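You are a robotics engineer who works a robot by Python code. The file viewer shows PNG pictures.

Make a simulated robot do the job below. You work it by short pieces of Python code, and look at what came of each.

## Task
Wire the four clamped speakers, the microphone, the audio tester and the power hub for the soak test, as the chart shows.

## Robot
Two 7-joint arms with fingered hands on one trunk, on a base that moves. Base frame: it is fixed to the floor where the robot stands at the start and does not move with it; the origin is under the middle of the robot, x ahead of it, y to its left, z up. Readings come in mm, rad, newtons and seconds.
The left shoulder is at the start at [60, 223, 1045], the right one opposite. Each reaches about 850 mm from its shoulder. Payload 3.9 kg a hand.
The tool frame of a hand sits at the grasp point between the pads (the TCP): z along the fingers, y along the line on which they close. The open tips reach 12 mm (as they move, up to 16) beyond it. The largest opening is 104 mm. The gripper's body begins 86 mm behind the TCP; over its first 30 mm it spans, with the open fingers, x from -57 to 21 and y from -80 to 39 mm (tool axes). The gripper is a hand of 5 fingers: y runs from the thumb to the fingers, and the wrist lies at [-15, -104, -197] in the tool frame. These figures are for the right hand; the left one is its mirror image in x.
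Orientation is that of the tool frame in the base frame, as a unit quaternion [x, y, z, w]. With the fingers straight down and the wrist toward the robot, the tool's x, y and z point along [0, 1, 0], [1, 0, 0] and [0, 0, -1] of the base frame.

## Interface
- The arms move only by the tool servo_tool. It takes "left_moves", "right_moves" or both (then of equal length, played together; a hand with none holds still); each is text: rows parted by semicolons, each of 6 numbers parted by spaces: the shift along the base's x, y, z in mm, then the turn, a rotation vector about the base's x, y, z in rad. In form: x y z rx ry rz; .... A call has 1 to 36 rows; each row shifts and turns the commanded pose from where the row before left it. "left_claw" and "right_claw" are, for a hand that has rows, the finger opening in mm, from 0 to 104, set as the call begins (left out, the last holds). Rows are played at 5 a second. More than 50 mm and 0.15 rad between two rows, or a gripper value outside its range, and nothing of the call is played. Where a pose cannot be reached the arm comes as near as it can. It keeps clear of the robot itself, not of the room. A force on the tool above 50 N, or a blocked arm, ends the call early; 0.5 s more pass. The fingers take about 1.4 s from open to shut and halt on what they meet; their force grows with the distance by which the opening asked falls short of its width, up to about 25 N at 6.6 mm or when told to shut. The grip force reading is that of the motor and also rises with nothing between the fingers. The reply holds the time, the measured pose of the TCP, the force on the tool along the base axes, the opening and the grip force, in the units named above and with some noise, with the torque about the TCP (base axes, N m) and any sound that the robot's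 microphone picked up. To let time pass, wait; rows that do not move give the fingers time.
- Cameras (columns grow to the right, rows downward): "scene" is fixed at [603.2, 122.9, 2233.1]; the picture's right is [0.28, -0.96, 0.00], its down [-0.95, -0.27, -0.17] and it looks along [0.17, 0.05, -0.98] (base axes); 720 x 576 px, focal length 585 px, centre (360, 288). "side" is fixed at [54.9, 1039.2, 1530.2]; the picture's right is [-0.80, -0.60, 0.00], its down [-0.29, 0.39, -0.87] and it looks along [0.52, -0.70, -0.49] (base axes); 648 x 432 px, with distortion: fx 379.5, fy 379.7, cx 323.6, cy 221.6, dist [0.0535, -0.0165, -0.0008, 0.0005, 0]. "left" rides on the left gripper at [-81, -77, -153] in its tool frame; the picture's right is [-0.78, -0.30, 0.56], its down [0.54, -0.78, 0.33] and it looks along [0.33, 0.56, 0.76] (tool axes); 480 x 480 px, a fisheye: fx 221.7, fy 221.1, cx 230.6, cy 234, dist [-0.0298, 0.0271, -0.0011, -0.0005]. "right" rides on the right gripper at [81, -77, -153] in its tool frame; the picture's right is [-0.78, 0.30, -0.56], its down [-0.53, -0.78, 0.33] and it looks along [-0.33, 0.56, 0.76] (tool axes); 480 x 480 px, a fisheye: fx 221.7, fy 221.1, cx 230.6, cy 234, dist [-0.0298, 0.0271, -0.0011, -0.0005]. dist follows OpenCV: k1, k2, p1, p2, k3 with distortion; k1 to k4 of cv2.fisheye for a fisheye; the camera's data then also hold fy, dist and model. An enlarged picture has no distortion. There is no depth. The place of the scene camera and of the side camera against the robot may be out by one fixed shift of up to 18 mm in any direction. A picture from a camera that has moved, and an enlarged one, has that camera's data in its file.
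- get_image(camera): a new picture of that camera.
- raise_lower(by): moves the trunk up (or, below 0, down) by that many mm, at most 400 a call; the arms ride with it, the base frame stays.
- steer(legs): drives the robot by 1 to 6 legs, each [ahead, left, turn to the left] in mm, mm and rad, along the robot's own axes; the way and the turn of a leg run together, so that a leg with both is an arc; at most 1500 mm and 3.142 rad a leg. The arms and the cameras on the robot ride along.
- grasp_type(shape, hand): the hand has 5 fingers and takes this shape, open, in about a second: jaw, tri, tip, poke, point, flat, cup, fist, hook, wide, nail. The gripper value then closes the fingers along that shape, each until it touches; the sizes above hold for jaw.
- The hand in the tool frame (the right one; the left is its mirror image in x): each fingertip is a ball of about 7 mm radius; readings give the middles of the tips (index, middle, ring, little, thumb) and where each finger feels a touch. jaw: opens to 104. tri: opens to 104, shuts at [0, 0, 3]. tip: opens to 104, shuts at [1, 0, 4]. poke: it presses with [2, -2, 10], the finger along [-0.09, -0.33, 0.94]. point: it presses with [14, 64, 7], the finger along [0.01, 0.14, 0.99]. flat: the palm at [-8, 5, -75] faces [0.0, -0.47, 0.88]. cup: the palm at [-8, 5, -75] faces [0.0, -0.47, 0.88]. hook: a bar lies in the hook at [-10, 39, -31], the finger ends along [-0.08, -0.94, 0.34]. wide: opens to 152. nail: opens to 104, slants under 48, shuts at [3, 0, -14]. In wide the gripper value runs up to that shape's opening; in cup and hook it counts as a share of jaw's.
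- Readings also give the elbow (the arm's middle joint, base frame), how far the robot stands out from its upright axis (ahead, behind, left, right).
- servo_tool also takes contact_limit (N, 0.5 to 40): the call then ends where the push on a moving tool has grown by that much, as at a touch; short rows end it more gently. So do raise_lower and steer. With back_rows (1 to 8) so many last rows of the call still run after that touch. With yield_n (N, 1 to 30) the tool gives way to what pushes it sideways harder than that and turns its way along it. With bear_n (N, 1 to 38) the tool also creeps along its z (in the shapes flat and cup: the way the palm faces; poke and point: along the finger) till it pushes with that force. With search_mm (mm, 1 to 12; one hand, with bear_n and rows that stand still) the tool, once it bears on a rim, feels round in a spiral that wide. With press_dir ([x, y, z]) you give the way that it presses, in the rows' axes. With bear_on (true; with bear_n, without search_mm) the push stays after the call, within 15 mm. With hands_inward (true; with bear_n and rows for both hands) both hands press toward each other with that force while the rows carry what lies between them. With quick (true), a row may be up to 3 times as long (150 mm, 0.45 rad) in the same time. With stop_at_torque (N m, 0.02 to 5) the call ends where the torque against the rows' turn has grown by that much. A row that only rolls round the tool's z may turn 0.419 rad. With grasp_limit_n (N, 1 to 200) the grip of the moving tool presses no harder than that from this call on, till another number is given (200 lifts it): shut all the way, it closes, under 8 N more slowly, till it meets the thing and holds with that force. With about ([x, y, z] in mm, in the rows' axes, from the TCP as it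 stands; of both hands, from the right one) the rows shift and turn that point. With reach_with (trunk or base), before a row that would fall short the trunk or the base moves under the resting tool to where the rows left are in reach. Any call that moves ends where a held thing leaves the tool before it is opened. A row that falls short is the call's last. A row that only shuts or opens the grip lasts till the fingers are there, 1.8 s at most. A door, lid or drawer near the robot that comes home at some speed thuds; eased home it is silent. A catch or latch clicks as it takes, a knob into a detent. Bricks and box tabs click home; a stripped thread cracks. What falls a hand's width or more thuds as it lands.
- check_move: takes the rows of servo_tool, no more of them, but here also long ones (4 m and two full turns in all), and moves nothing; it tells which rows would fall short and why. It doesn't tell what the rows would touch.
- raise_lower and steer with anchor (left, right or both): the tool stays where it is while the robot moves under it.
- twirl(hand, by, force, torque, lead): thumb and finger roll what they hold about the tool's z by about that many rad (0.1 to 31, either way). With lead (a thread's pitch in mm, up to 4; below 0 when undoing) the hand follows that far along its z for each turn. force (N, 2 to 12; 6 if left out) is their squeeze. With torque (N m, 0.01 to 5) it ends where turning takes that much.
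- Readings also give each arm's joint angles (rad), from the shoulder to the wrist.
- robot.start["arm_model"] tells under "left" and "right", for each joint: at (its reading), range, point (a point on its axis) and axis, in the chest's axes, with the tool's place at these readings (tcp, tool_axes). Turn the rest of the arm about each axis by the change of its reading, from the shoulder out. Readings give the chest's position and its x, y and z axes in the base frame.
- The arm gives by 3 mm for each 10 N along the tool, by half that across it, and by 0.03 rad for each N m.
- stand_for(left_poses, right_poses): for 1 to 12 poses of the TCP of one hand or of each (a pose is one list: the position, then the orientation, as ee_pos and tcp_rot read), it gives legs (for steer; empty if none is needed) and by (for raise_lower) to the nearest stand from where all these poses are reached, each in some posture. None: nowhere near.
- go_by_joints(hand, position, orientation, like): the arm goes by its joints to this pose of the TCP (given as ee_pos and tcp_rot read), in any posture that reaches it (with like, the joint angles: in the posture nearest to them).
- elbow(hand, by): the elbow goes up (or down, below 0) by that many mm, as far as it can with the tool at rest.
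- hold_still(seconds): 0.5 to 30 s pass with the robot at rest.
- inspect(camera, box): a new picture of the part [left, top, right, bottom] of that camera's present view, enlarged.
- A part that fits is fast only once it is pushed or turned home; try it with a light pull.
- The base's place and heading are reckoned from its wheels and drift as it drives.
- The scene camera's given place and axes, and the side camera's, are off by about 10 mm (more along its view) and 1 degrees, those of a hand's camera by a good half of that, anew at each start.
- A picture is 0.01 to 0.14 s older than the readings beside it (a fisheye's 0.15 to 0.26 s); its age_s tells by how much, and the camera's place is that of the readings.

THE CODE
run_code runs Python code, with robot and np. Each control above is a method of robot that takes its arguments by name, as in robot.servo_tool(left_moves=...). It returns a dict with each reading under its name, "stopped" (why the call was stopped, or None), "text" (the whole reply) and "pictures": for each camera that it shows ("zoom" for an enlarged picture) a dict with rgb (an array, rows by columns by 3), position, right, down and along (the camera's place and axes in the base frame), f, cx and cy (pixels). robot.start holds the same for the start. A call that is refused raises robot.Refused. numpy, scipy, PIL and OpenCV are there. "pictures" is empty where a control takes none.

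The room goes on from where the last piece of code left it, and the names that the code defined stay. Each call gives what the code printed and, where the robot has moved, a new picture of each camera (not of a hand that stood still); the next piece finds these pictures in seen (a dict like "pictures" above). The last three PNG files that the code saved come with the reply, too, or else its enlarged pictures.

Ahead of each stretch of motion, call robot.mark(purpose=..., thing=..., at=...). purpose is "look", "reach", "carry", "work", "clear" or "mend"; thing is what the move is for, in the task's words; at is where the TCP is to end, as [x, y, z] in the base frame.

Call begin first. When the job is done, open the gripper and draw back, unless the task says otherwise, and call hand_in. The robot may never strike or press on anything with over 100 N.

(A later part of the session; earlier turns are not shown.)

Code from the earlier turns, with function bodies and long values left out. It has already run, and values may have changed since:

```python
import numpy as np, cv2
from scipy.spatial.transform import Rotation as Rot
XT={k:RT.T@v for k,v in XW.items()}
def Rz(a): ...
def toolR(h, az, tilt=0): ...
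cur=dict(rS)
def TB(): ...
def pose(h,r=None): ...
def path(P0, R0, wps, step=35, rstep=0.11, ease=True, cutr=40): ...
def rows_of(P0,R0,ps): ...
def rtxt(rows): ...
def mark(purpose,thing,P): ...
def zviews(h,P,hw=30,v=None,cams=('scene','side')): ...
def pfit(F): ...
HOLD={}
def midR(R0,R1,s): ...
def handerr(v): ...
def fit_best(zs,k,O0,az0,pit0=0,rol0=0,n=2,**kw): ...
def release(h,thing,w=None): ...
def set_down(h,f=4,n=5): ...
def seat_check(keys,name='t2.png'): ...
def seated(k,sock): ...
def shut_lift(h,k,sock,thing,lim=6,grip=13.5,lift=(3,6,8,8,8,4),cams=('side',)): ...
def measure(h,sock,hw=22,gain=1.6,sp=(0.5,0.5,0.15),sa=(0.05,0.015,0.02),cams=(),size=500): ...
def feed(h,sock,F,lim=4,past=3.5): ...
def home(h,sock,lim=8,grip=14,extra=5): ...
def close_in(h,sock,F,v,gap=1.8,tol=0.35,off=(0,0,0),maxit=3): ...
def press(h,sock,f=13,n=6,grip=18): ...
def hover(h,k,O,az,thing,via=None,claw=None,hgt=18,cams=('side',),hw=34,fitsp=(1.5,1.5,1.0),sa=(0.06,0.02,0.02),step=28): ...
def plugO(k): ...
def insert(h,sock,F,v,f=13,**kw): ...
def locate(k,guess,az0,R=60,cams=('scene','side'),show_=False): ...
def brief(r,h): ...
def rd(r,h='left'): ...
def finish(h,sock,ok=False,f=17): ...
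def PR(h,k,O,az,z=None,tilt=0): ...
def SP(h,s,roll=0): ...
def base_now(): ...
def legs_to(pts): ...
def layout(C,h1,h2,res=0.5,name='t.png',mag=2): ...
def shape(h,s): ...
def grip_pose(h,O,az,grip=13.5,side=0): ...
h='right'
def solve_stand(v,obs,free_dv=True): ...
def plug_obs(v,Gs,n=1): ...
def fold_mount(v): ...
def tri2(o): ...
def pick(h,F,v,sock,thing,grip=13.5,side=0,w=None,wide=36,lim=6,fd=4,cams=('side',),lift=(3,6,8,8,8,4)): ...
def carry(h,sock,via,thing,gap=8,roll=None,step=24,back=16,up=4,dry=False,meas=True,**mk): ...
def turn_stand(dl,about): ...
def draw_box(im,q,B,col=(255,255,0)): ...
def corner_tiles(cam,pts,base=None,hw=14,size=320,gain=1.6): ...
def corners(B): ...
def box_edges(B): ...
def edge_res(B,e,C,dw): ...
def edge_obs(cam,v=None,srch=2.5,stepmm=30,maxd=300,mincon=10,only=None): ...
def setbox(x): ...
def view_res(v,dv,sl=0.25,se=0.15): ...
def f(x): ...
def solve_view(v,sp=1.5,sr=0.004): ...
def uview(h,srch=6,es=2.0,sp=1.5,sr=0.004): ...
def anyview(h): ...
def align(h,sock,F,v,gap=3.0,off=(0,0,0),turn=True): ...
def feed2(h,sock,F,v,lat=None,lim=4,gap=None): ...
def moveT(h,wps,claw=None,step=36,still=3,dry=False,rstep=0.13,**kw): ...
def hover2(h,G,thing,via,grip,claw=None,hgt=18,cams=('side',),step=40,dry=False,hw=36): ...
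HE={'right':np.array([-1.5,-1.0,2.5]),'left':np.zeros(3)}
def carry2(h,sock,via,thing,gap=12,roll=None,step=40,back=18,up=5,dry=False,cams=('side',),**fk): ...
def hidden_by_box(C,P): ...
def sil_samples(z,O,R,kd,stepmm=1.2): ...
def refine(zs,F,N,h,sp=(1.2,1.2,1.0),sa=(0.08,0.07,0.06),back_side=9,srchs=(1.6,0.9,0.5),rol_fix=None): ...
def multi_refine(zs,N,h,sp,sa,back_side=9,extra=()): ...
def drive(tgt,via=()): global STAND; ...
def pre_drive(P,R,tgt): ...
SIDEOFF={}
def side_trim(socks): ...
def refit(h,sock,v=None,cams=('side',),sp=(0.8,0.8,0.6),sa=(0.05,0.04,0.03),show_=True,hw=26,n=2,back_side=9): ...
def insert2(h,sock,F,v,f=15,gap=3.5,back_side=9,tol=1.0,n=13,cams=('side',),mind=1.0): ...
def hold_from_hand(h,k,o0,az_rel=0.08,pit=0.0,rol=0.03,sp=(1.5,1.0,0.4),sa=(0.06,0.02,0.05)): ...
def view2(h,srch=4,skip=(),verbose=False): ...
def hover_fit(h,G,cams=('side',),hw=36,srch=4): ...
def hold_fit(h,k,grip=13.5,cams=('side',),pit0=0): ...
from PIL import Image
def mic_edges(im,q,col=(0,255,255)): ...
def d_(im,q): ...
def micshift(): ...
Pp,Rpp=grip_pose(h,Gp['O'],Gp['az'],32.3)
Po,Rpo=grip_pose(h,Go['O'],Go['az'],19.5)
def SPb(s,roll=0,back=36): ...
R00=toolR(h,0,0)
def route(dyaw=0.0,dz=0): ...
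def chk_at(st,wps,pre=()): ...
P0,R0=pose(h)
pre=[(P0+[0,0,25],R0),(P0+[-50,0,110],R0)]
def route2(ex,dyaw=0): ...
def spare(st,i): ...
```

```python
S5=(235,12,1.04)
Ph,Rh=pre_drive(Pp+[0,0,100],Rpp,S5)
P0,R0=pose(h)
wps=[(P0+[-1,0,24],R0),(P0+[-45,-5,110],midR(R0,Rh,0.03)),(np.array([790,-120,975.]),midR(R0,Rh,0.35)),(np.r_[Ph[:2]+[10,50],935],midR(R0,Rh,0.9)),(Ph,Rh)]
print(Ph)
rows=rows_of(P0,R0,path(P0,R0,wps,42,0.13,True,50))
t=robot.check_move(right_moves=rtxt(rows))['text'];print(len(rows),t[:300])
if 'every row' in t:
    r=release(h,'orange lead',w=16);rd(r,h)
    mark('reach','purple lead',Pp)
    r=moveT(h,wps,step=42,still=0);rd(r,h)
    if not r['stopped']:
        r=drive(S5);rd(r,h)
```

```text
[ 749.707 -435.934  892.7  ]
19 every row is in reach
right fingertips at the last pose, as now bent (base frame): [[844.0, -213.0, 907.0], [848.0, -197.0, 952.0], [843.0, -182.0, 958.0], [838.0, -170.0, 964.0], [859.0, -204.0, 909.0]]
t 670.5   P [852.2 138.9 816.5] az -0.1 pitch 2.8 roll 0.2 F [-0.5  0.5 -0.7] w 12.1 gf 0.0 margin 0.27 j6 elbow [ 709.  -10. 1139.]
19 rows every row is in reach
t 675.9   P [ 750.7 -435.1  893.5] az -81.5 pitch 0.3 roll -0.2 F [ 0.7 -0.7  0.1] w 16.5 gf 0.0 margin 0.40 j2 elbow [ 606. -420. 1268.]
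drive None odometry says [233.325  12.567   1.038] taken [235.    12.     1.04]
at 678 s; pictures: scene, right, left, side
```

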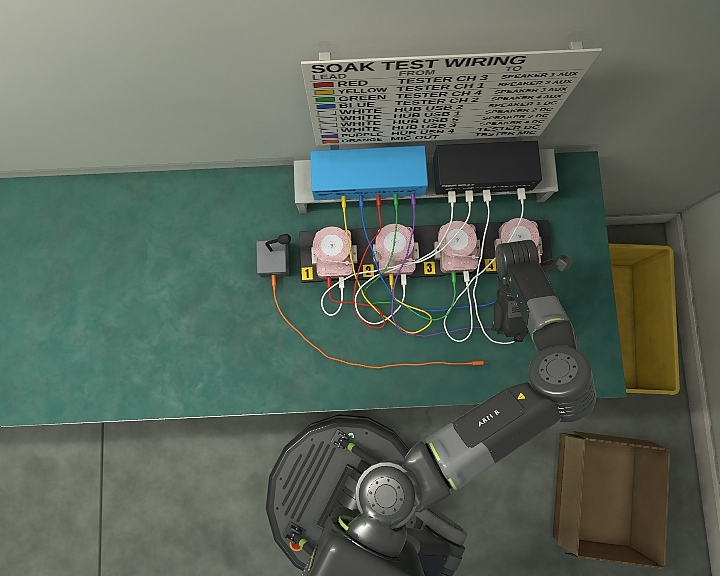

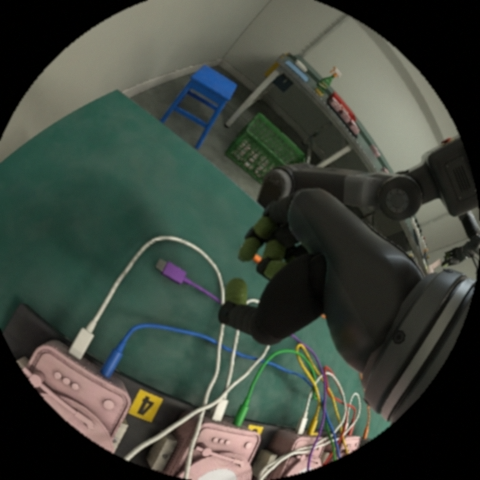

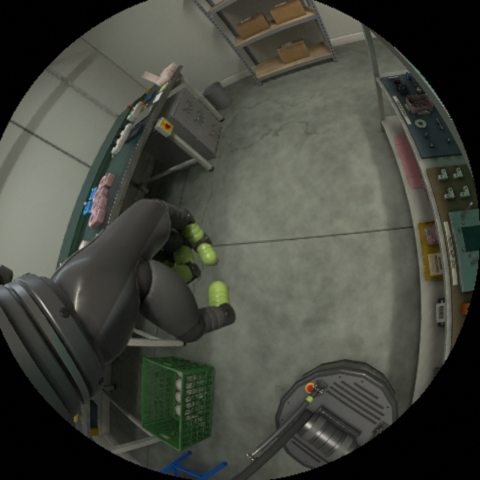

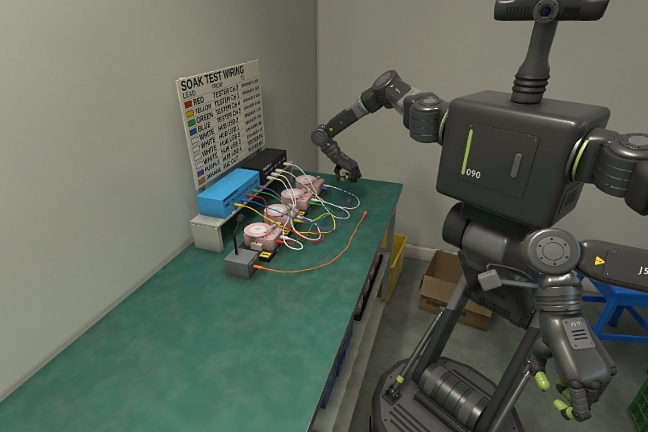

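```python
print(pose(h)[0].round(1),np.round(cur['right_joint angles'],2))
v=view2(h,srch=8,verbose=False);print(v['weak'],handerr(v).round(1))
for k,s in [('yeL','CH1'),('blL','CH2'),('reL','CH3'),('grL','CH4'),('puL','TDC'),('orL','MO')]:
    try: print(k,s,seated(k,s))
    except Exception as e: print(k,s,repr(e))
```

```text
,  85],
        ...,
        [ 41,  42,  40],
        [ 41,  42,  41],
        [ 40,  40,  40]],

       ...,

       [[227, 229, 228],
        [224, 226, 225],
        [220, 222, 221],
        ...,
        [153, 154, 153],
        [153, 154, 153],
        [171, 172, 171]],

       [[224, 226, 224],
        [228, 229, 228],
        [223, 225, 224],
        ...,
        [209, 210, 208],
        [130, 132, 131],
        [157, 158, 158]],

       [[217, 219, 217],
        [223, 224, 223],
        [226, 227, 227],
        ...,
        [204, 205, 203],
        [194, 194, 194],
        [148, 149, 150]]], shape=(576, 720, 3), dtype=uint8)}, {'position': array([ 368.68 ,  966.605, 1522.424]), 'right': array([-0.947, -0.322,  0.   ]), 'down': array([-0.16 ,  0.468, -0.869]), 'along': array([ 0.28 , -0.823, -0.494]), 'f': 2290.3, 'cx': 754.1, 'cy': 408.0, 'age_s': 0.097, 'rgb': array([[[151, 147, 128],
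        [151, 146, 128],
        [152, 147, 130],
        ...,
        [ 87,  88,  78],
        [ 86,  88,  78],
        [ 87,  90,  78]],

       [[151, 148, 130],
        [150, 146, 129],
        [148, 144, 128],
        ...,
        [ 89,  90,  80],
        [ 88,  90,  79],
        [ 88,  90,  79]],

       [[148, 146, 128],
        [151, 149, 132],
        [166, 164, 149],
        ...,
        [ 90,  90,  79],
        [ 89,  90,  79],
        [ 89,  91,  80]],

       ...,

       [[134, 136, 118],
        [135, 136, 118],
        [135, 136, 119],
        ...,
        [ 53,  79,  68],
        [ 56,  82,  71],
        [ 55,  82,  70]],

       [[135, 138, 119],
        [135, 137, 119],
        [135, 136, 119],
        ...,
        [ 55,  82,  70],
        [ 56,  83,  71],
        [ 57,  83,  72]],

       [[132, 135, 116],
        [134, 135, 118],
        [136, 137, 119],
        ...,
        [ 53,  80,  69],
        [ 56,  83,  72],
        [ 58,  85,  74]]], shape=(436, 648, 3), dtype=uint8)}])
TDC shoulder-socket [-0.13 -0.28 -0.43] score 72
puL TDC ({'O': array([1031.857, -197.162,  927.664]), 'R': array([[ 0.998, -0.019, -0.063],
       [ 0.019,  1.   , -0.001],
       [ 0.063, -0.   ,  0.998]]), 'az': np.float64(0.01860946982147426), 'pit': np.float64(0.06354154401924886), 'rol': np.float64(0.0), 'tip': array([1040.838, -196.995,  928.235]), 'score': np.float64(71.5251444195664), 'k': 'puL', 'D': {'body': (4.8,), 'L': 25.5, 'metal': (2.75,), 'ml': 9.0, 'ch': 1.5}}, [{'position': array([ 606.115,  -56.153, 2224.891]), 'right': array([-0.047, -0.999, -0.001]), 'down': array([-0.986,  0.047, -0.161]), 'along': array([ 0.16 , -0.007, -0.987]), 'f': 3508.0, 'cx': 42.0, 'cy': 858.0, 'age_s': 0.069, 'rgb': array([[[ 96,  96,  89],
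        [ 96,  96,  89],
        [ 95,  95,  88],
        ...,
        [ 40,  41,  39],
        [ 39,  40,  39],
        [ 40,  41,  39]],

       [[ 96,  97,  89],
        [ 95,  96,  88],
        [ 95,  95,  88],
        ...,
        [ 39,  40,  39],
        [ 40,  40,  39],
        [ 41,  41,  40]],

       [[ 95,  95,  88],
        [ 94,  95,  87],
        [ 95,  94,  87],
        ...,
        [ 41,  42,  41],
        [ 39,  40,  39],
        [ 39,  40,  39]],

       ...,

       [[ 35,  32,  32],
        [ 34,  30,  30],
        [ 34,  31,  32],
        ...,
        [199, 168, 164],
        [188, 159, 156],
        [170, 144, 140]],

       [[ 32,  29,  30],
        [ 33,  30,  31],
        [ 33,  30,  30],
        ...,
        [196, 165, 163],
        [188, 158, 155],
        [167, 140, 137]],

       [[ 34,  31,  33],
        [ 36,  34,  35],
        [ 34,  31,  32],
        ...,
        [197, 166, 164],
        [186, 156, 154],
        [167, 139, 137]]], shape=(576, 720, 3), dtype=uint8)}, {'position': array([ 368.68 ,  966.605, 1522.424]), 'right': array([-0.947, -0.322,  0.   ]), 'down': array([-0.16 ,  0.468, -0.869]), 'along': array([ 0.28 , -0.823, -0.494]), 'f': 2288.5, 'cx': 723.9, 'cy': 432.1, 'age_s': 0.097, 'rgb': array([[[157, 153, 137],
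        [164, 160, 143],
        [163, 159, 144],
        ...,
        [ 88,  88,  77],
        [ 87,  88,  77],
        [ 88,  88,  78]],

       [[156, 152, 137],
        [123, 120, 105],
        [ 70,  67,  54],
        ...,
        [ 89,  89,  78],
        [ 87,  87,  76],
        [ 89,  89,  78]],

       [[ 83,  80,  67],
        [ 53,  50,  37],
        [ 78,  75,  62],
        ...,
        [ 89,  88,  78],
        [ 90,  90,  79],
        [ 90,  89,  78]],

       ...,

       [[182, 181, 166],
        [180, 179, 165],
        [180, 179, 166],
        ...,
        [151,  96, 178],
        [153,  98, 182],
        [148,  93, 178]],

       [[183, 183, 168],
        [182, 182, 168],
        [178, 179, 165],
        ...,
        [140,  86, 165],
        [150,  94, 176],
        [153,  97, 181]],

       [[184, 184, 169],
        [181, 181, 166],
        [180, 181, 166],
        ...,
        [117,  66, 140],
        [131,  76, 155],
        [143,  86, 168]]], shape=(436, 648, 3), dtype=uint8)}])
MO shoulder-socket [ 0.37 -0.21 -0.14] score 53
orL MO ({'O': array([874.705, 142.649, 829.142]), 'R': array([[ 1.   , -0.028, -0.008],
       [ 0.028,  1.   , -0.   ],
       [ 0.008, -0.   ,  1.   ]]), 'az': np.float64(0.028036057598662536), 'pit': np.float64(0.008300092690170216), 'rol': np.float64(0.0), 'tip': array([888.299, 143.03 , 829.254]), 'score': np.float64(52.71240517354834), 'k': 'orL', 'D': {'body': (4.8,), 'L': 25.5, 'metal': (1.75,), 'ml': 13.6, 'ch': 1.5}}, [{'position': array([ 606.115,  -56.153, 2224.891]), 'right': array([-0.047, -0.999, -0.001]), 'down': array([-0.986,  0.047, -0.161]), 'along': array([ 0.16 , -0.007, -0.987]), 'f': 3508.0, 'cx': 882.0, 'cy': 366.0, 'age_s': 0.069, 'rgb': array([[[ 75, 115, 101],
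        [ 75, 116, 101],
        [ 76, 115, 101],
        ...,
        [221, 187, 186],
        [221, 186, 185],
        [221, 187, 185]],

       [[ 74, 114, 100],
        [ 76, 115, 101],
        [ 76, 116, 102],
        ...,
        [222, 189, 186],
        [222, 188, 185],
        [221, 187, 185]],

       [[ 75, 114, 101],
        [ 75, 114, 100],
        [ 75, 115, 101],
        ...,
        [225, 193, 188],
        [223, 191, 187],
        [225, 191, 188]],

       ...,

       [[ 82, 121, 107],
        [ 83, 121, 108],
        [ 83, 121, 107],
        ...,
        [ 70, 108,  95],
        [ 69, 107,  96],
        [ 69, 108,  95]],

       [[ 81, 119, 106],
        [ 82, 119, 106],
        [ 82, 120, 107],
        ...,
        [ 70, 108,  96],
        [ 68, 107,  95],
        [ 69, 108,  96]],

       [[ 82, 119, 107],
        [ 83, 119, 107],
        [ 83, 119, 108],
        ...,
        [ 69, 108,  95],
        [ 68, 107,  95],
        [ 70, 110,  96]]], shape=(576, 720, 3), dtype=uint8)}, {'position': array([ 368.68 ,  966.605, 1522.424]), 'right': array([-0.947, -0.322,  0.   ]), 'down': array([-0.16 ,  0.468, -0.869]), 'along': array([ 0.28 , -0.823, -0.494]), 'f': 2290.3, 'cx': 741.9, 'cy': -49.3, 'age_s': 0.097, 'rgb': array([[[131, 133, 117],
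        [132, 134, 118],
        [133, 135, 120],
        ...,
        [ 54,  85,  74],
        [ 52,  85,  73],
        [ 51,  85,  73]],

       [[132, 133, 117],
        [131, 134, 117],
        [132, 135, 118],
        ...,
        [ 54,  87,  75],
        [ 52,  85,  73],
        [ 53,  86,  74]],

       [[132, 134, 117],
        [131, 133, 116],
        [131, 134, 117],
        ...,
        [ 53,  87,  74],
        [ 54,  87,  75],
        [ 55,  88,  76]],

       ...,

       [[ 59, 106,  91],
        [ 60, 107,  92],
        [ 59, 106,  90],
        ...,
        [ 75, 114,  99],
        [ 76, 114, 100],
        [ 76, 113,  98]],

       [[ 60, 106,  90],
        [ 58, 105,  89],
        [ 57, 105,  89],
        ...,
        [ 76, 115, 100],
        [ 78, 116, 101],
        [ 76, 114, 100]],

       [[ 59, 105,  89],
        [ 60, 107,  91],
        [ 59, 107,  90],
        ...,
        [ 76, 115, 100],
        [ 75, 114,  99],
        [ 78, 116, 103]]], shape=(436, 648, 3), dtype=uint8)}])
at 678 s; pictures: 3623_zoom.png, 3624_zoom.png, 3625_zoom.png
```

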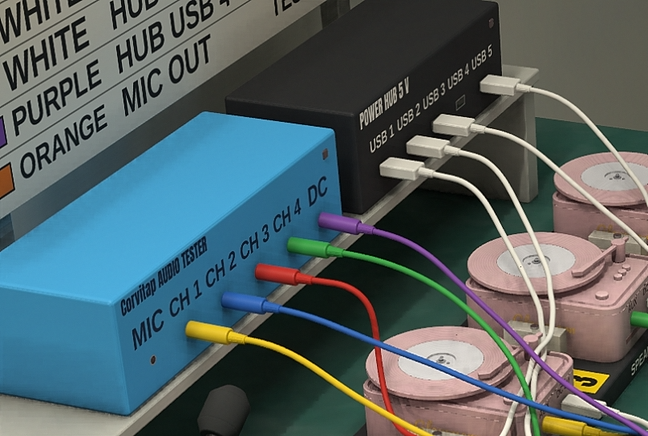

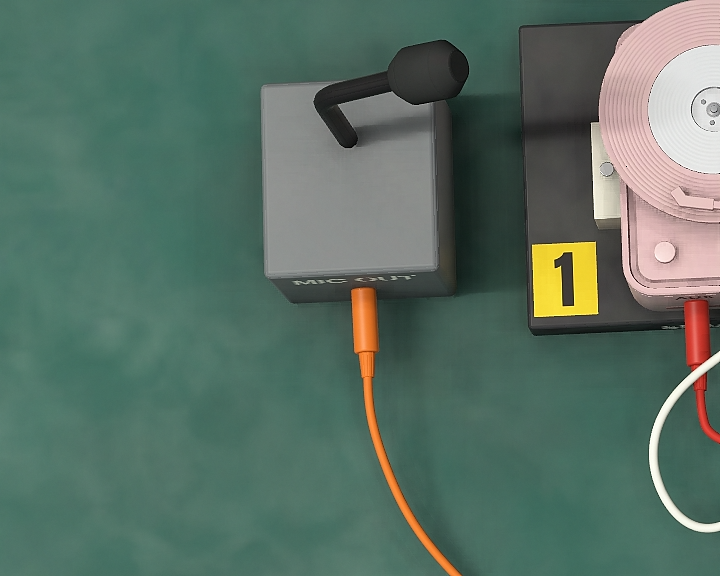

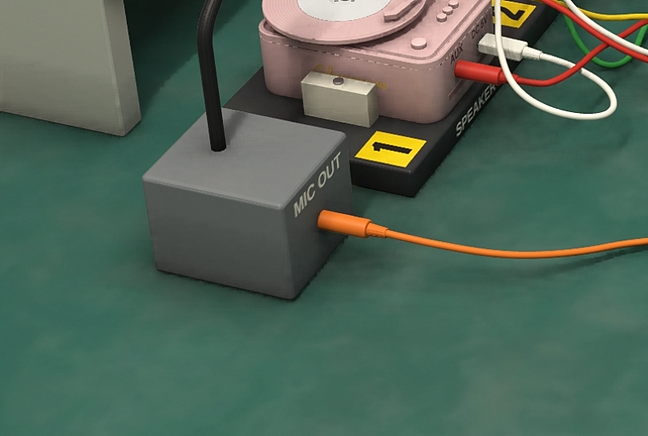

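```python
print(pose(h)[0].round(1),np.round(cur['right_joint angles'],2))
v=view2(h,srch=8);print(v['weak'],handerr(v).round(1))
for k,s in [('yeL','CH1'),('blL','CH2'),('reL','CH3'),('grL','CH4')]:
    _=seated(k,s)
Gp=locate('puR',(731,-440),np.radians(-85),show_=True)
```

```text
[ 731.1 -403.2  893.4] [ 1.4   2.17 -2.13  1.35 -1.27  1.56  0.  ]
view n 10 dv [ 0.8  2.3 -2.4 -0.8  0.1 -8. ] res med 0.25 max 0.32 
False [2.7 1.5 1.6]
CH1 shoulder-socket [-0.03 -0.15  0.28] score 53
CH2 shoulder-socket [ 0.53 -0.17 -0.27] score 41
CH3 shoulder-socket [ 0.01 -0.11 -0.06] score 62
CH4 shoulder-socket [-0.13 -0.47  0.17] score 44
no blob
at 678 s; pictures: t.png
```

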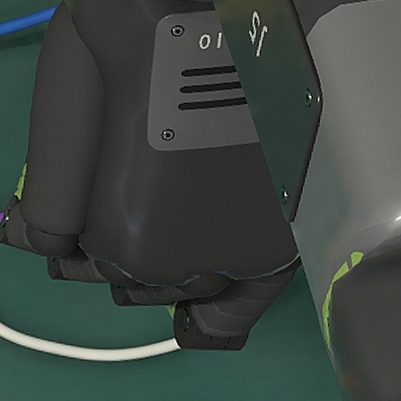

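```python
Gp=dict(k='puR',O=np.array([731.1,-439.5,805.2]),az=np.radians(-84.8),pit=np.radians(-0.7),rol=0.0)
he=handerr(v)*[1,1,0]
Pn,Rp=grip_pose(h,Gp['O']-he,Gp['az'],32.3)
mark('reach','purple lead',Pn)
r=moveT(h,[(Pn+[0,0,20],Rp)],step=22,still=3);rd(r,h)
F,v=hover_fit(h,Gp)
print(np.round(cur['right_joint angles'],2))
```

```text
5 rows every row is in reach
t 679.3   P [ 725.9 -406.3  813.3] az -84.7 pitch 0.0 roll 0.0 F [ 0.3 -0.8  0.2] w 16.5 gf 0.0 margin 0.06 j3 elbow [ 612. -366. 1228.]
    mean force: [-0.1, 0.06, -0.43]
view n 6 dv [ 1.1  0.9 -1.7 -3.3  0.8 -8.3] res med 0.17 max 1.39 
 plug O [ 731.9 -438.7  804.7] tip [ 732.85 -447.62  805.  ] az -84.2 pit 1.9 rol 0.3 score 58
 expected [ 731.1 -439.5  805.2] weak False handerr [1.5 1.4 1.7]
[ 1.65  2.07 -2.51  1.19 -1.24  1.41 -0.05]
at 679 s; pictures: scene, right, side, t.png
```

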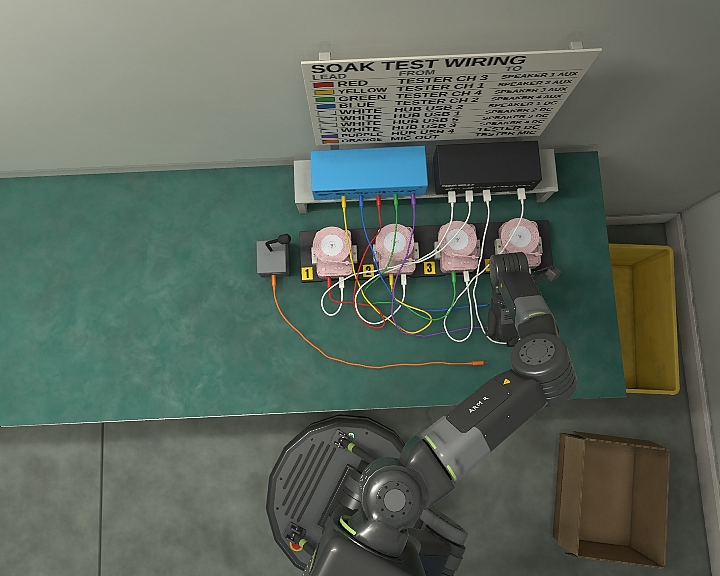

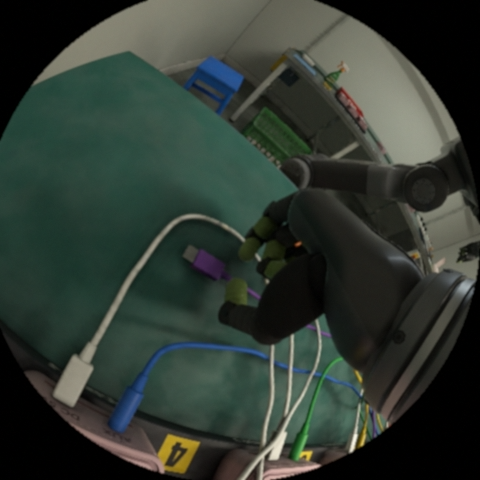

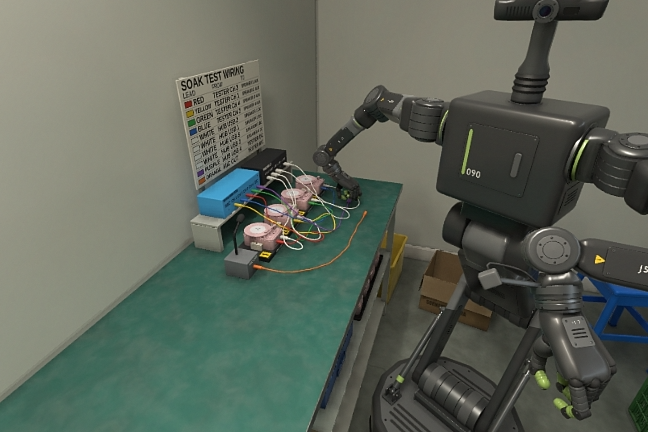

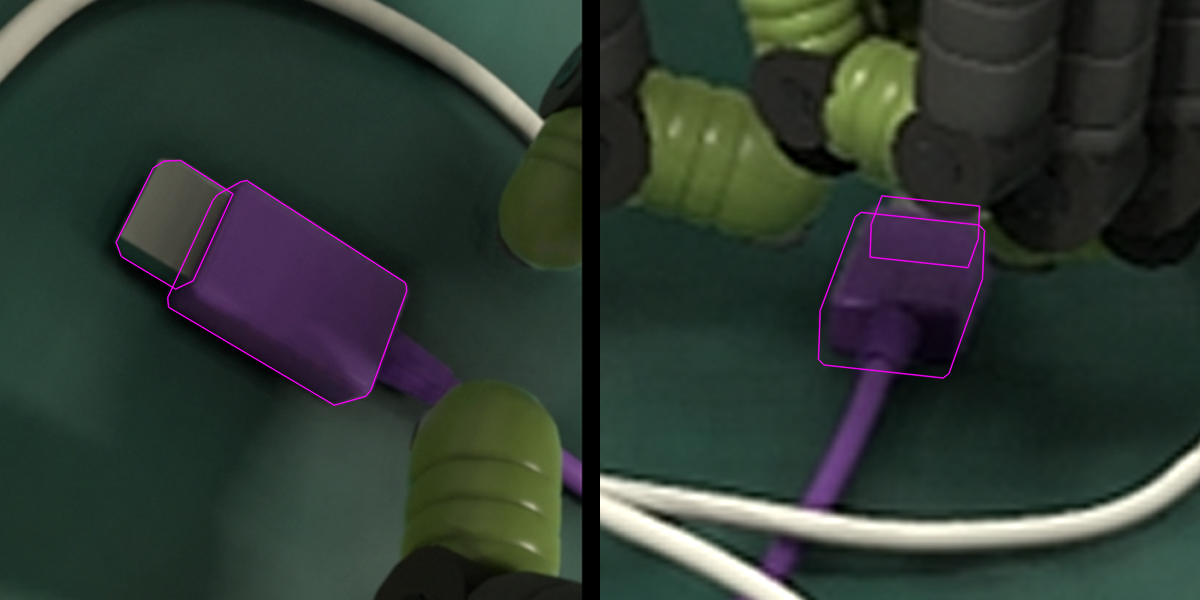

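```python
v_,zs=zviews(h,Gp['O'],cams=('side',),hw=44,v=v)
F1=fit_best(zs[:1],'puR',Gp['O']+[0.8,0.5,0],Gp['az'],np.radians(-0.3),n=3,sp=(2.5,2.5,0.05),sa=(0.05,0.005,0.005));pfit(F1)
for G_ in (F,F1): print(grip_pose(h,G_['O']-handerr(v)*[1,1,0],G_['az'],32.3)[0].round(1))
print(robot.check_move(right_moves='0 0 -15 0 0 0; 0 0 -15 0 0 0')['text'][:200])
Fm=dict(F1);Fm['O']=(F['O']+2*F1['O'])/3;Fm['az']=(F['az']+F1['az']+Gp['az'])/3
out=pick(h,Fm,v,'U4','purple lead',grip=32.3,w=16.5,lim=8)
print(out is not None, HOLD[h])
```

```text
plug O [ 732.2 -438.7  805.2] tip [ 732.88 -447.69  805.15] az -85.4 pit -0.3 rol 0.1 score 47
[ 726.5 -405.2  792.7]
[ 727.5 -405.1  792.7]
every row is in reach
right fingertips at the last pose, as now bent (base frame): [[805.0, -192.0, 796.0], [819.0, -174.0, 829.0], [816.0, -158.0, 837.0], [813.0, -147.0, 844.0], [835.0, -181.0, 797.
t 681.3   P [ 726.7 -404.   796.7] az -85.1 pitch 0.0 roll 0.0 F [-0.3 -0.4  0.1] w 16.5 gf 0.1 margin 0.02 j3 elbow [ 603. -364. 1198.]
t 682.7   P [ 725.3 -403.   794.4] az -85.1 pitch 0.1 roll 0.1 F [-0.3  1.1  4.3] w 16.9 gf 0.2 margin -0.01 j3 elbow [ 605. -365. 1194.]
    mean force: [-0.31, 0.05, 1.44] touch: [[6.6, 15.0, -7.3], -, -, -, [2.1, -16.2, -6.9]]
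t 684.5   P [ 725.4 -402.9  794.5] az -85.1 pitch -0.0 roll 0.2 F [ 0.3 -0.6  1.2] w 36.3 gf 0.1 margin -0.00 j3 elbow [ 606. -365. 1197.]
t 685.4   P [ 725.4 -404.6  798. ] az -85.3 pitch 0.0 roll 0.0 F [-0.6 -0.2 -0.4] w 35.5 gf 0.0 margin 0.03 j3 elbow [ 605. -367. 1201.]
t 686.4   P [ 728.5 -405.7  797.5] az -84.7 pitch -0.3 roll 0.0 F [ 0.6 -0.4 -0.6] w 19.4 gf 0.3 margin 0.02 j3 elbow [ 604. -366. 1196.]
t 688.2   P [ 728.1 -405.8  792.5] az -84.6 pitch -0.2 roll -0.0 F [-0.7 -1.4  5. ] w 17.8 gf 0.1 margin -0.01 j3 elbow [ 605. -365. 1195.]
    mean force: [-0.28, -0.13, 0.86] touch: [[6.0, 16.1, -6.6], -, -, -, [2.0, -15.9, -6.8]]
t 690.0   P [ 727.7 -405.4  792.7] az -84.7 pitch -0.2 roll -0.0 F [0.1 1.5 1.5] w 2.2 gf 5.2 margin -0.01 j3 elbow [ 605. -365. 1195.]
    mean force: [-1.52, -0.32, 3.52] touch: [[5.4, 3.9, -10.5], -, -, -, [2.6, -3.8, -11.7]]
t 691.9   P [ 727.9 -404.9  828.1] az -84.7 pitch -0.3 roll 0.0 F [-0.3  0.3 -0.6] w 1.3 gf 5.2 margin 0.17 j3 elbow [ 598. -374. 1222.]
    mean force: [0.14, 0.25, -0.38] touch: [[4.8, 0.9, -11.9], -, -, -, [4.4, -4.6, -12.2]]
view n 8 dv [ 1.1  0.3 -2.  -1.6  3.4 -8.1] res med 0.12 max 0.27 
 plug O [ 736.3 -440.8  838.7] tip [ 737.63 -449.7   838.65] az -81.3 pit -0.3 rol 2.7 score 44
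 hold [35.8 -3.8 -9. ] [ 3.2 -0.3  2.7]
True {'o': array([35.798, -3.825, -9.048]), 'R': array([[ 0.998, -0.055, -0.001],
       [-0.055, -0.998,  0.044],
       [-0.003, -0.044, -0.999]]), 'k': 'puR', 'D': {'body': (7.9, 4.0), 'L': 25.3, 'metal': (6.0, 2.25), 'ml': 9.0, 'ch': 1.5}}
at 692 s; pictures: scene, right, side, t.png
```

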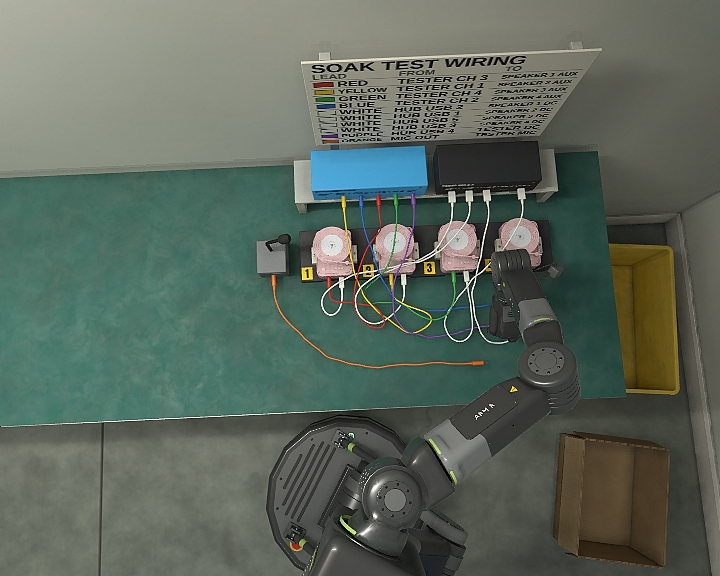

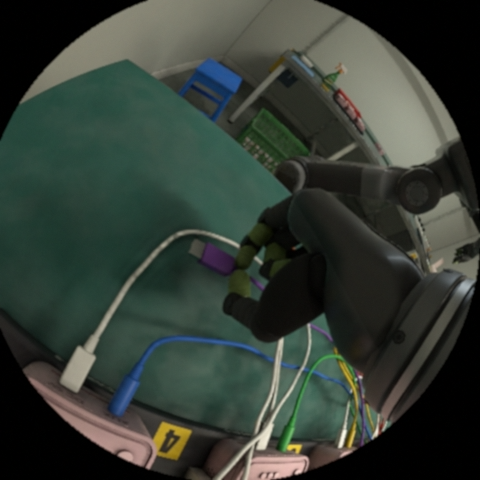

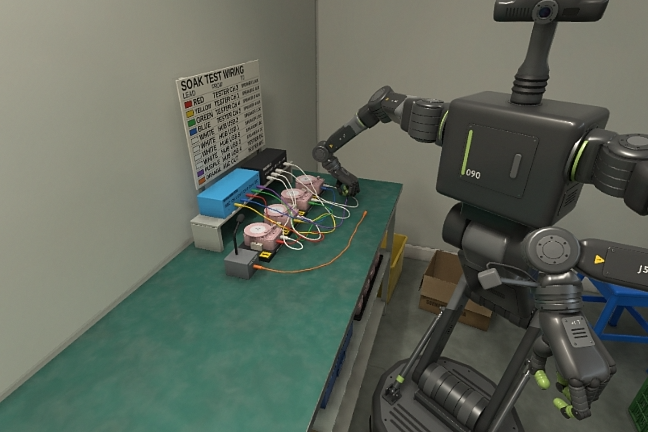

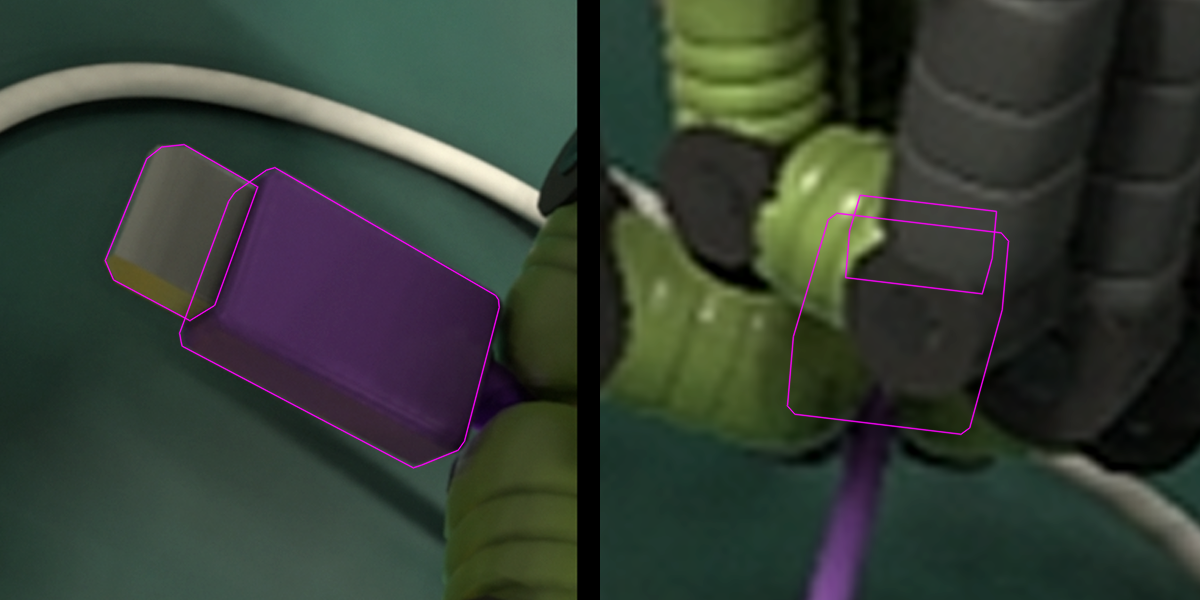

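```python
via=[((738,-445,880),0.15),((800,-448,950),0.7),((885,-415,962),1.0)]
print('HE',HE)
F,v=carry2(h,'U4',via,'purple lead',gap=22,step=30,back_side=9,sa=(0.08,0.07,0.07),sp=(1.2,1.2,0.8))
```

```text
HE {'right': array([3.51 , 0.828, 2.964]), 'left': array([0., 0., 0.])}
18 rows every row is in reach
t 696.4   P [ 962.7 -408.8  916.7] az -2.8 pitch 0.2 roll 2.6 F [1.  0.1 0.1] w 0.0 gf 3.8 margin 0.56 j3 elbow [ 689. -296. 1263.]
    mean force: [0.08, 0.23, -0.52] touch: [[3.7, 0.6, -8.9], -, -, -, [1.4, -4.4, -8.9]]
view n 7 dv [ 0.7  0.2 -1.3  0.6  0.6 -4. ] res med 0.17 max 0.55 
 uview lm 7 edges FFFFFFBBBRRR dv [ 0.8  0.4 -2.2  3.2  0.1 -4.3] bad 0 sd [0.2 0.4 0.2]
 handerr [0.1 0.9 2.2]
  q [(78.1, [0.0, 0.0, 0.0]), (77.9, [0.0, 0.0, -0.0]), (77.9, [0.0, 0.0, -0.0]), (77.9, [0.0, -0.0, -0.0])]
 moved in hand [ 0.2 -1.8 -0.5] | tip-socket [-23.46  -1.42  -0.64] az -2.4 pit 1.0 rol -2.7 [(74, 74), (35, 36)]
at 696 s; pictures: scene, right, side, t.png
```

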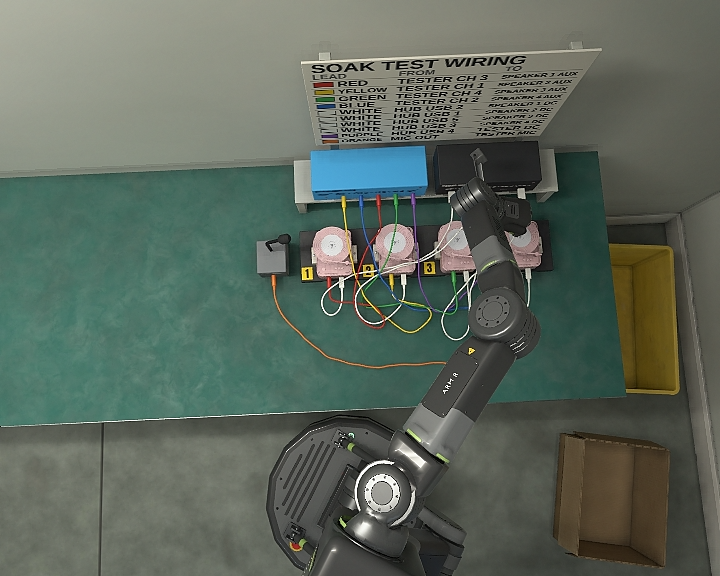

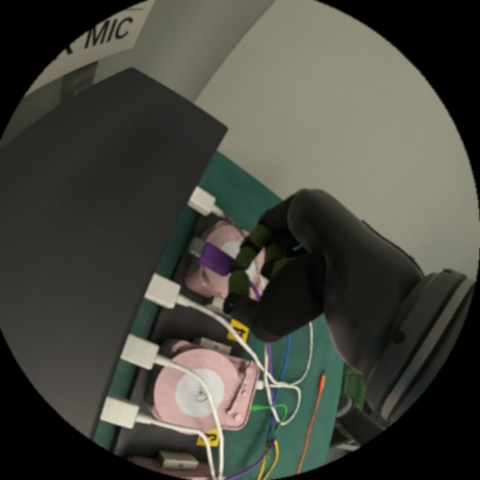

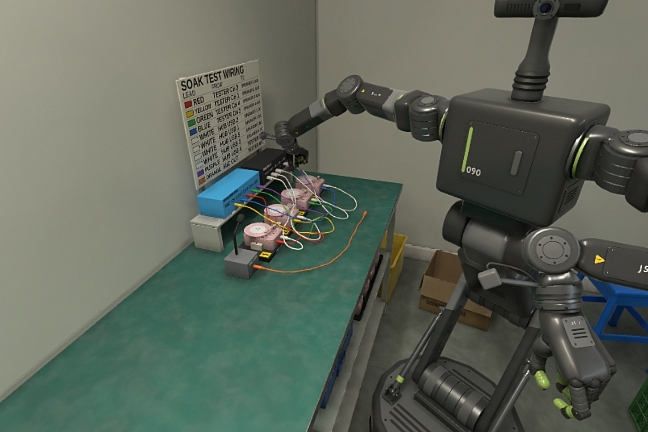

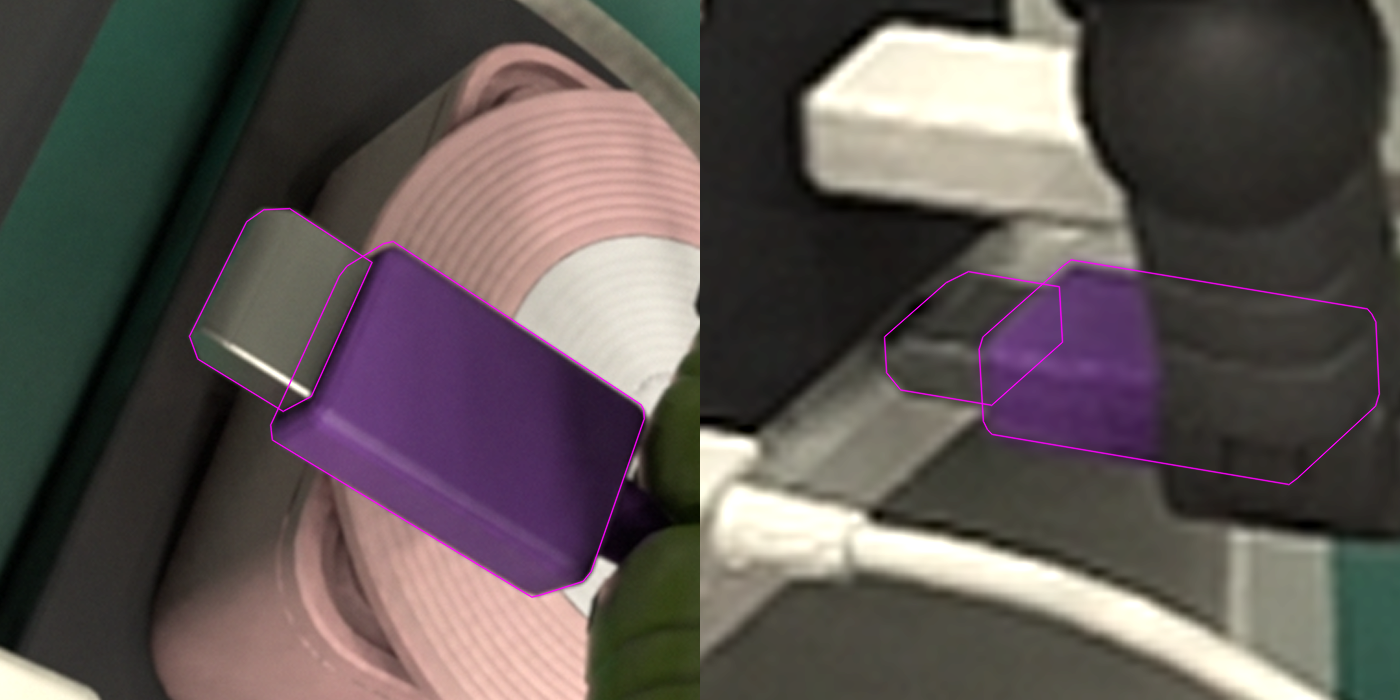

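```python
z=robot.inspect(camera='side',box=[255,150,385,260])
Image.fromarray(z['pictures']['zoom']['rgb']).resize((1296,864)).save('z.png')
side_trim(['U4'])
print(SIDEOFF.get('U4'))
```

```text
U4 corr 0.78 shift mm 0.15 0.05
[0.15  0.025 0.043]
at 696 s; pictures: z.png, t3.png
```

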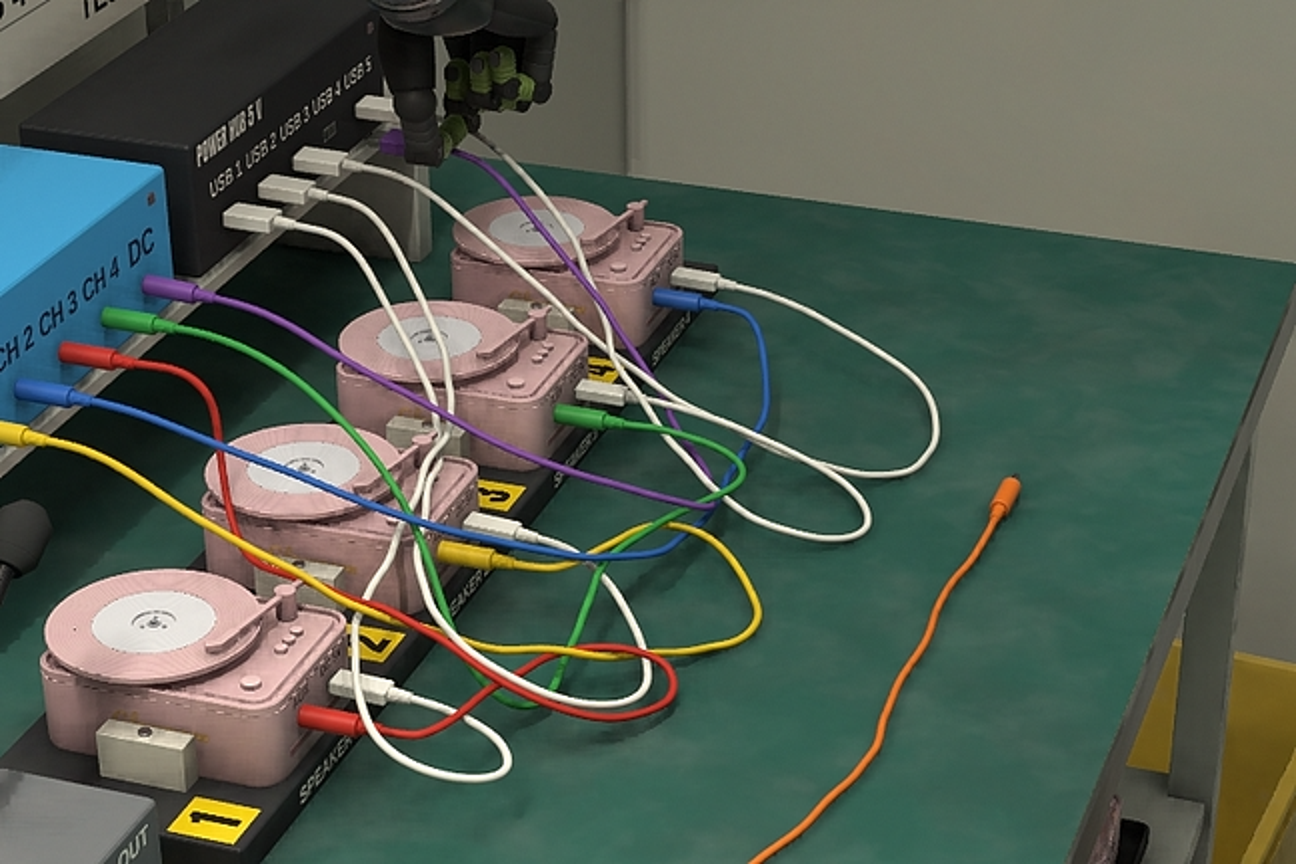

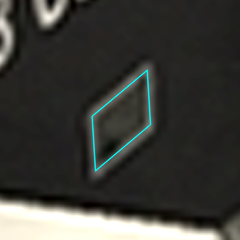

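```python
ok,F,v=insert2(h,'U4',F,v,f=15,back_side=9,n=13,mind=1.0,tol=1.0)
print(ok)
```

```text
t 698.5   P [ 982.2 -410.4  917.1] az -0.8 pitch -0.9 roll 0.8 F [ 0.2 -0.2 -0.2] w 0.0 gf 3.3 margin 0.52 j3 elbow [ 702. -278. 1254.]
view n 6 dv [ 0.1 -0.3 -2.5  2.5  0.  -2.4] res med 0.28 max 0.88 
 uview lm 6 edges FFFFFFBBBBRRR dv [-0.3 -0.1 -3.   4.1  0.  -5. ] bad 0 sd [0.2 0.4 0.2]
  q [(51.1, [0.0, 0.0, 0.0]), (51.0, [-0.0, -0.0, 0.0]), (50.9, [-0.0, -0.0, 0.0]), (50.9, [0.0, -0.0, -0.0])]
 moved in hand [0.2 0.4 0.6] | tip-socket [-2.69  0.14 -0.17] az 0.2 pit 0.7 rol -1.6 [(38, 38), (28, 28)]
t 700.9 stopped in row 9 (right hand): the force on the tool changed  P [ 989.  -412.3  917.7] az -0.8 pitch -0.9 roll 0.8 F [-3.2  0.7 -0.6] w 0.0 gf 7.7 margin 0.49 j3 elbow [ 707. -270. 1251.]
    touch: [[2.8, 0.9, -8.9], -, -, -, [2.2, -4.3, -8.4]]
depth by hand 4.2
t 703.6  heard: snap  P [ 996.5 -411.9  920.3] az -0.6 pitch -1.2 roll 0.9 F [-12.3   0.7  -0.1] w 0.0 gf 25.6 margin 0.45 j3 elbow [ 716. -255. 1245.]
    mean force: [-8.75, -2.12, 0.09] touch: [[4.2, 1.7, -8.7], -, -, -, [2.6, -3.6, -9.5]]
to home -2.7
t 704.8   P [ 994.8 -409.5  917.9] az -0.3 pitch -0.8 roll 0.7 F [ 4.6 -1.5  0.9] w 0.0 gf 24.9 margin 0.49 j3 elbow [ 708. -270. 1250.]
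    mean force: [-1.05, -0.42, 0.35] touch: [[2.8, 2.2, -9.8], -, -, -, [1.6, -3.8, -9.4]]
pull: moved -1.7 force 4.6
True
at 705 s; pictures: scene, right, side, t.png
```

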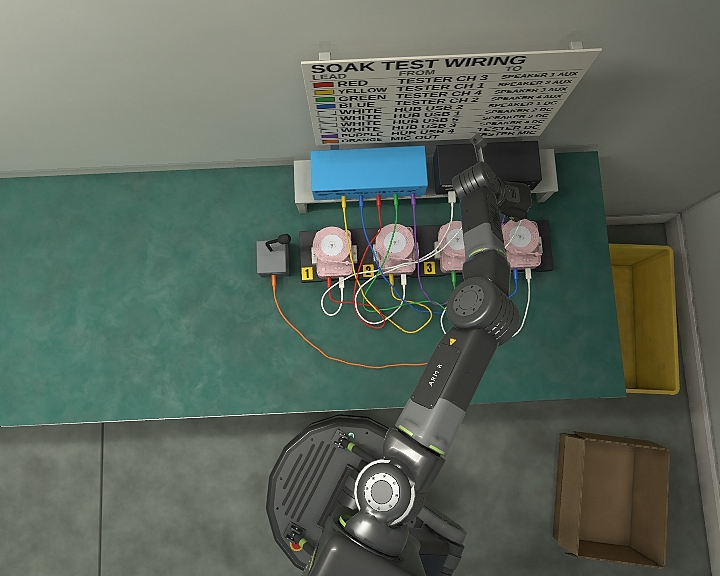

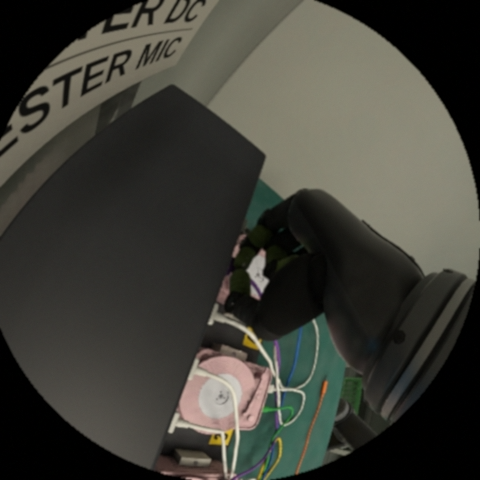

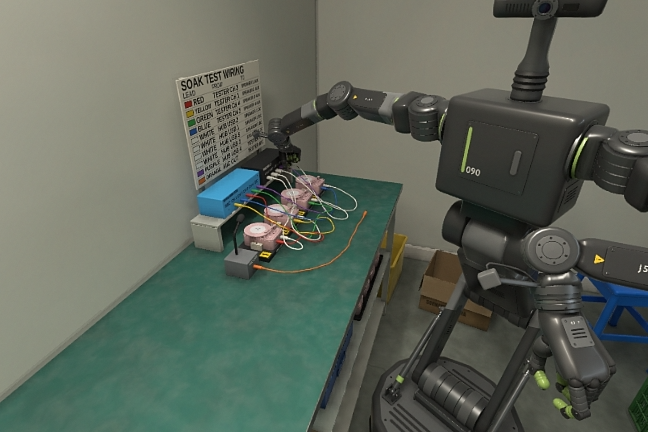

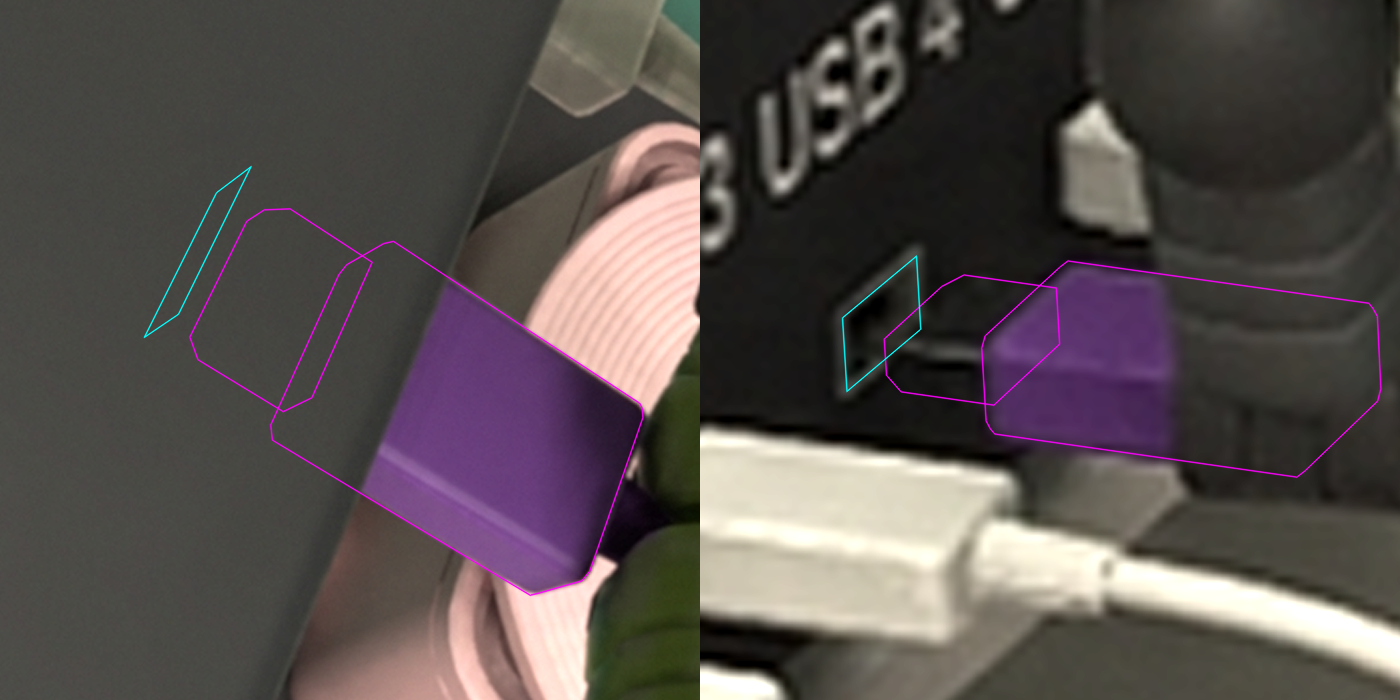

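```python
Go=locate('orR',(641,-354),np.radians(-90),show_=True)
P0,R0=pose(h)
via=[(P0+[-1,0,24],0.0),(P0+[-45,0,58],0.05),((790,-385,975),0.55),((660,-340,900),1.0)]
Pn,Rp=grip_pose(h,Go['O'],Go['az'],19.5)
wps=[(np.array(p,float),midR(R0,Rp,s)) for p,s in via]+[(Pn+[0,0,55],Rp),(Pn+[0,0,-8],Rp)]
rows=rows_of(P0,R0,path(P0,R0,wps,40,0.13,True,48))
t=robot.check_move(right_moves=rtxt(rows))['text'];print(len(rows),t[:300])
if 'every row' in t:
    r=release(h,'purple lead',w=11);rd(r,h)
    mark('reach','orange lead',Pn)
    r=moveT(h,[(P0+[-1,0,24],R0)],step=12,still=0)
    F,v=hover2(h,Go,'orange lead',via[1:],19.5,step=40,claw=15)
    print(np.round(cur['right_joint angles'],2))
```

```text
no blob
Traceback (most recent call last):
  File "code213", line 5, in <module>
    Pn,Rp=grip_pose(h,Go['O'],Go['az'],19.5)
                      ~~^^^^^
TypeError: 'NoneType' object is not subscriptable
at 705 s; pictures: t.png
```

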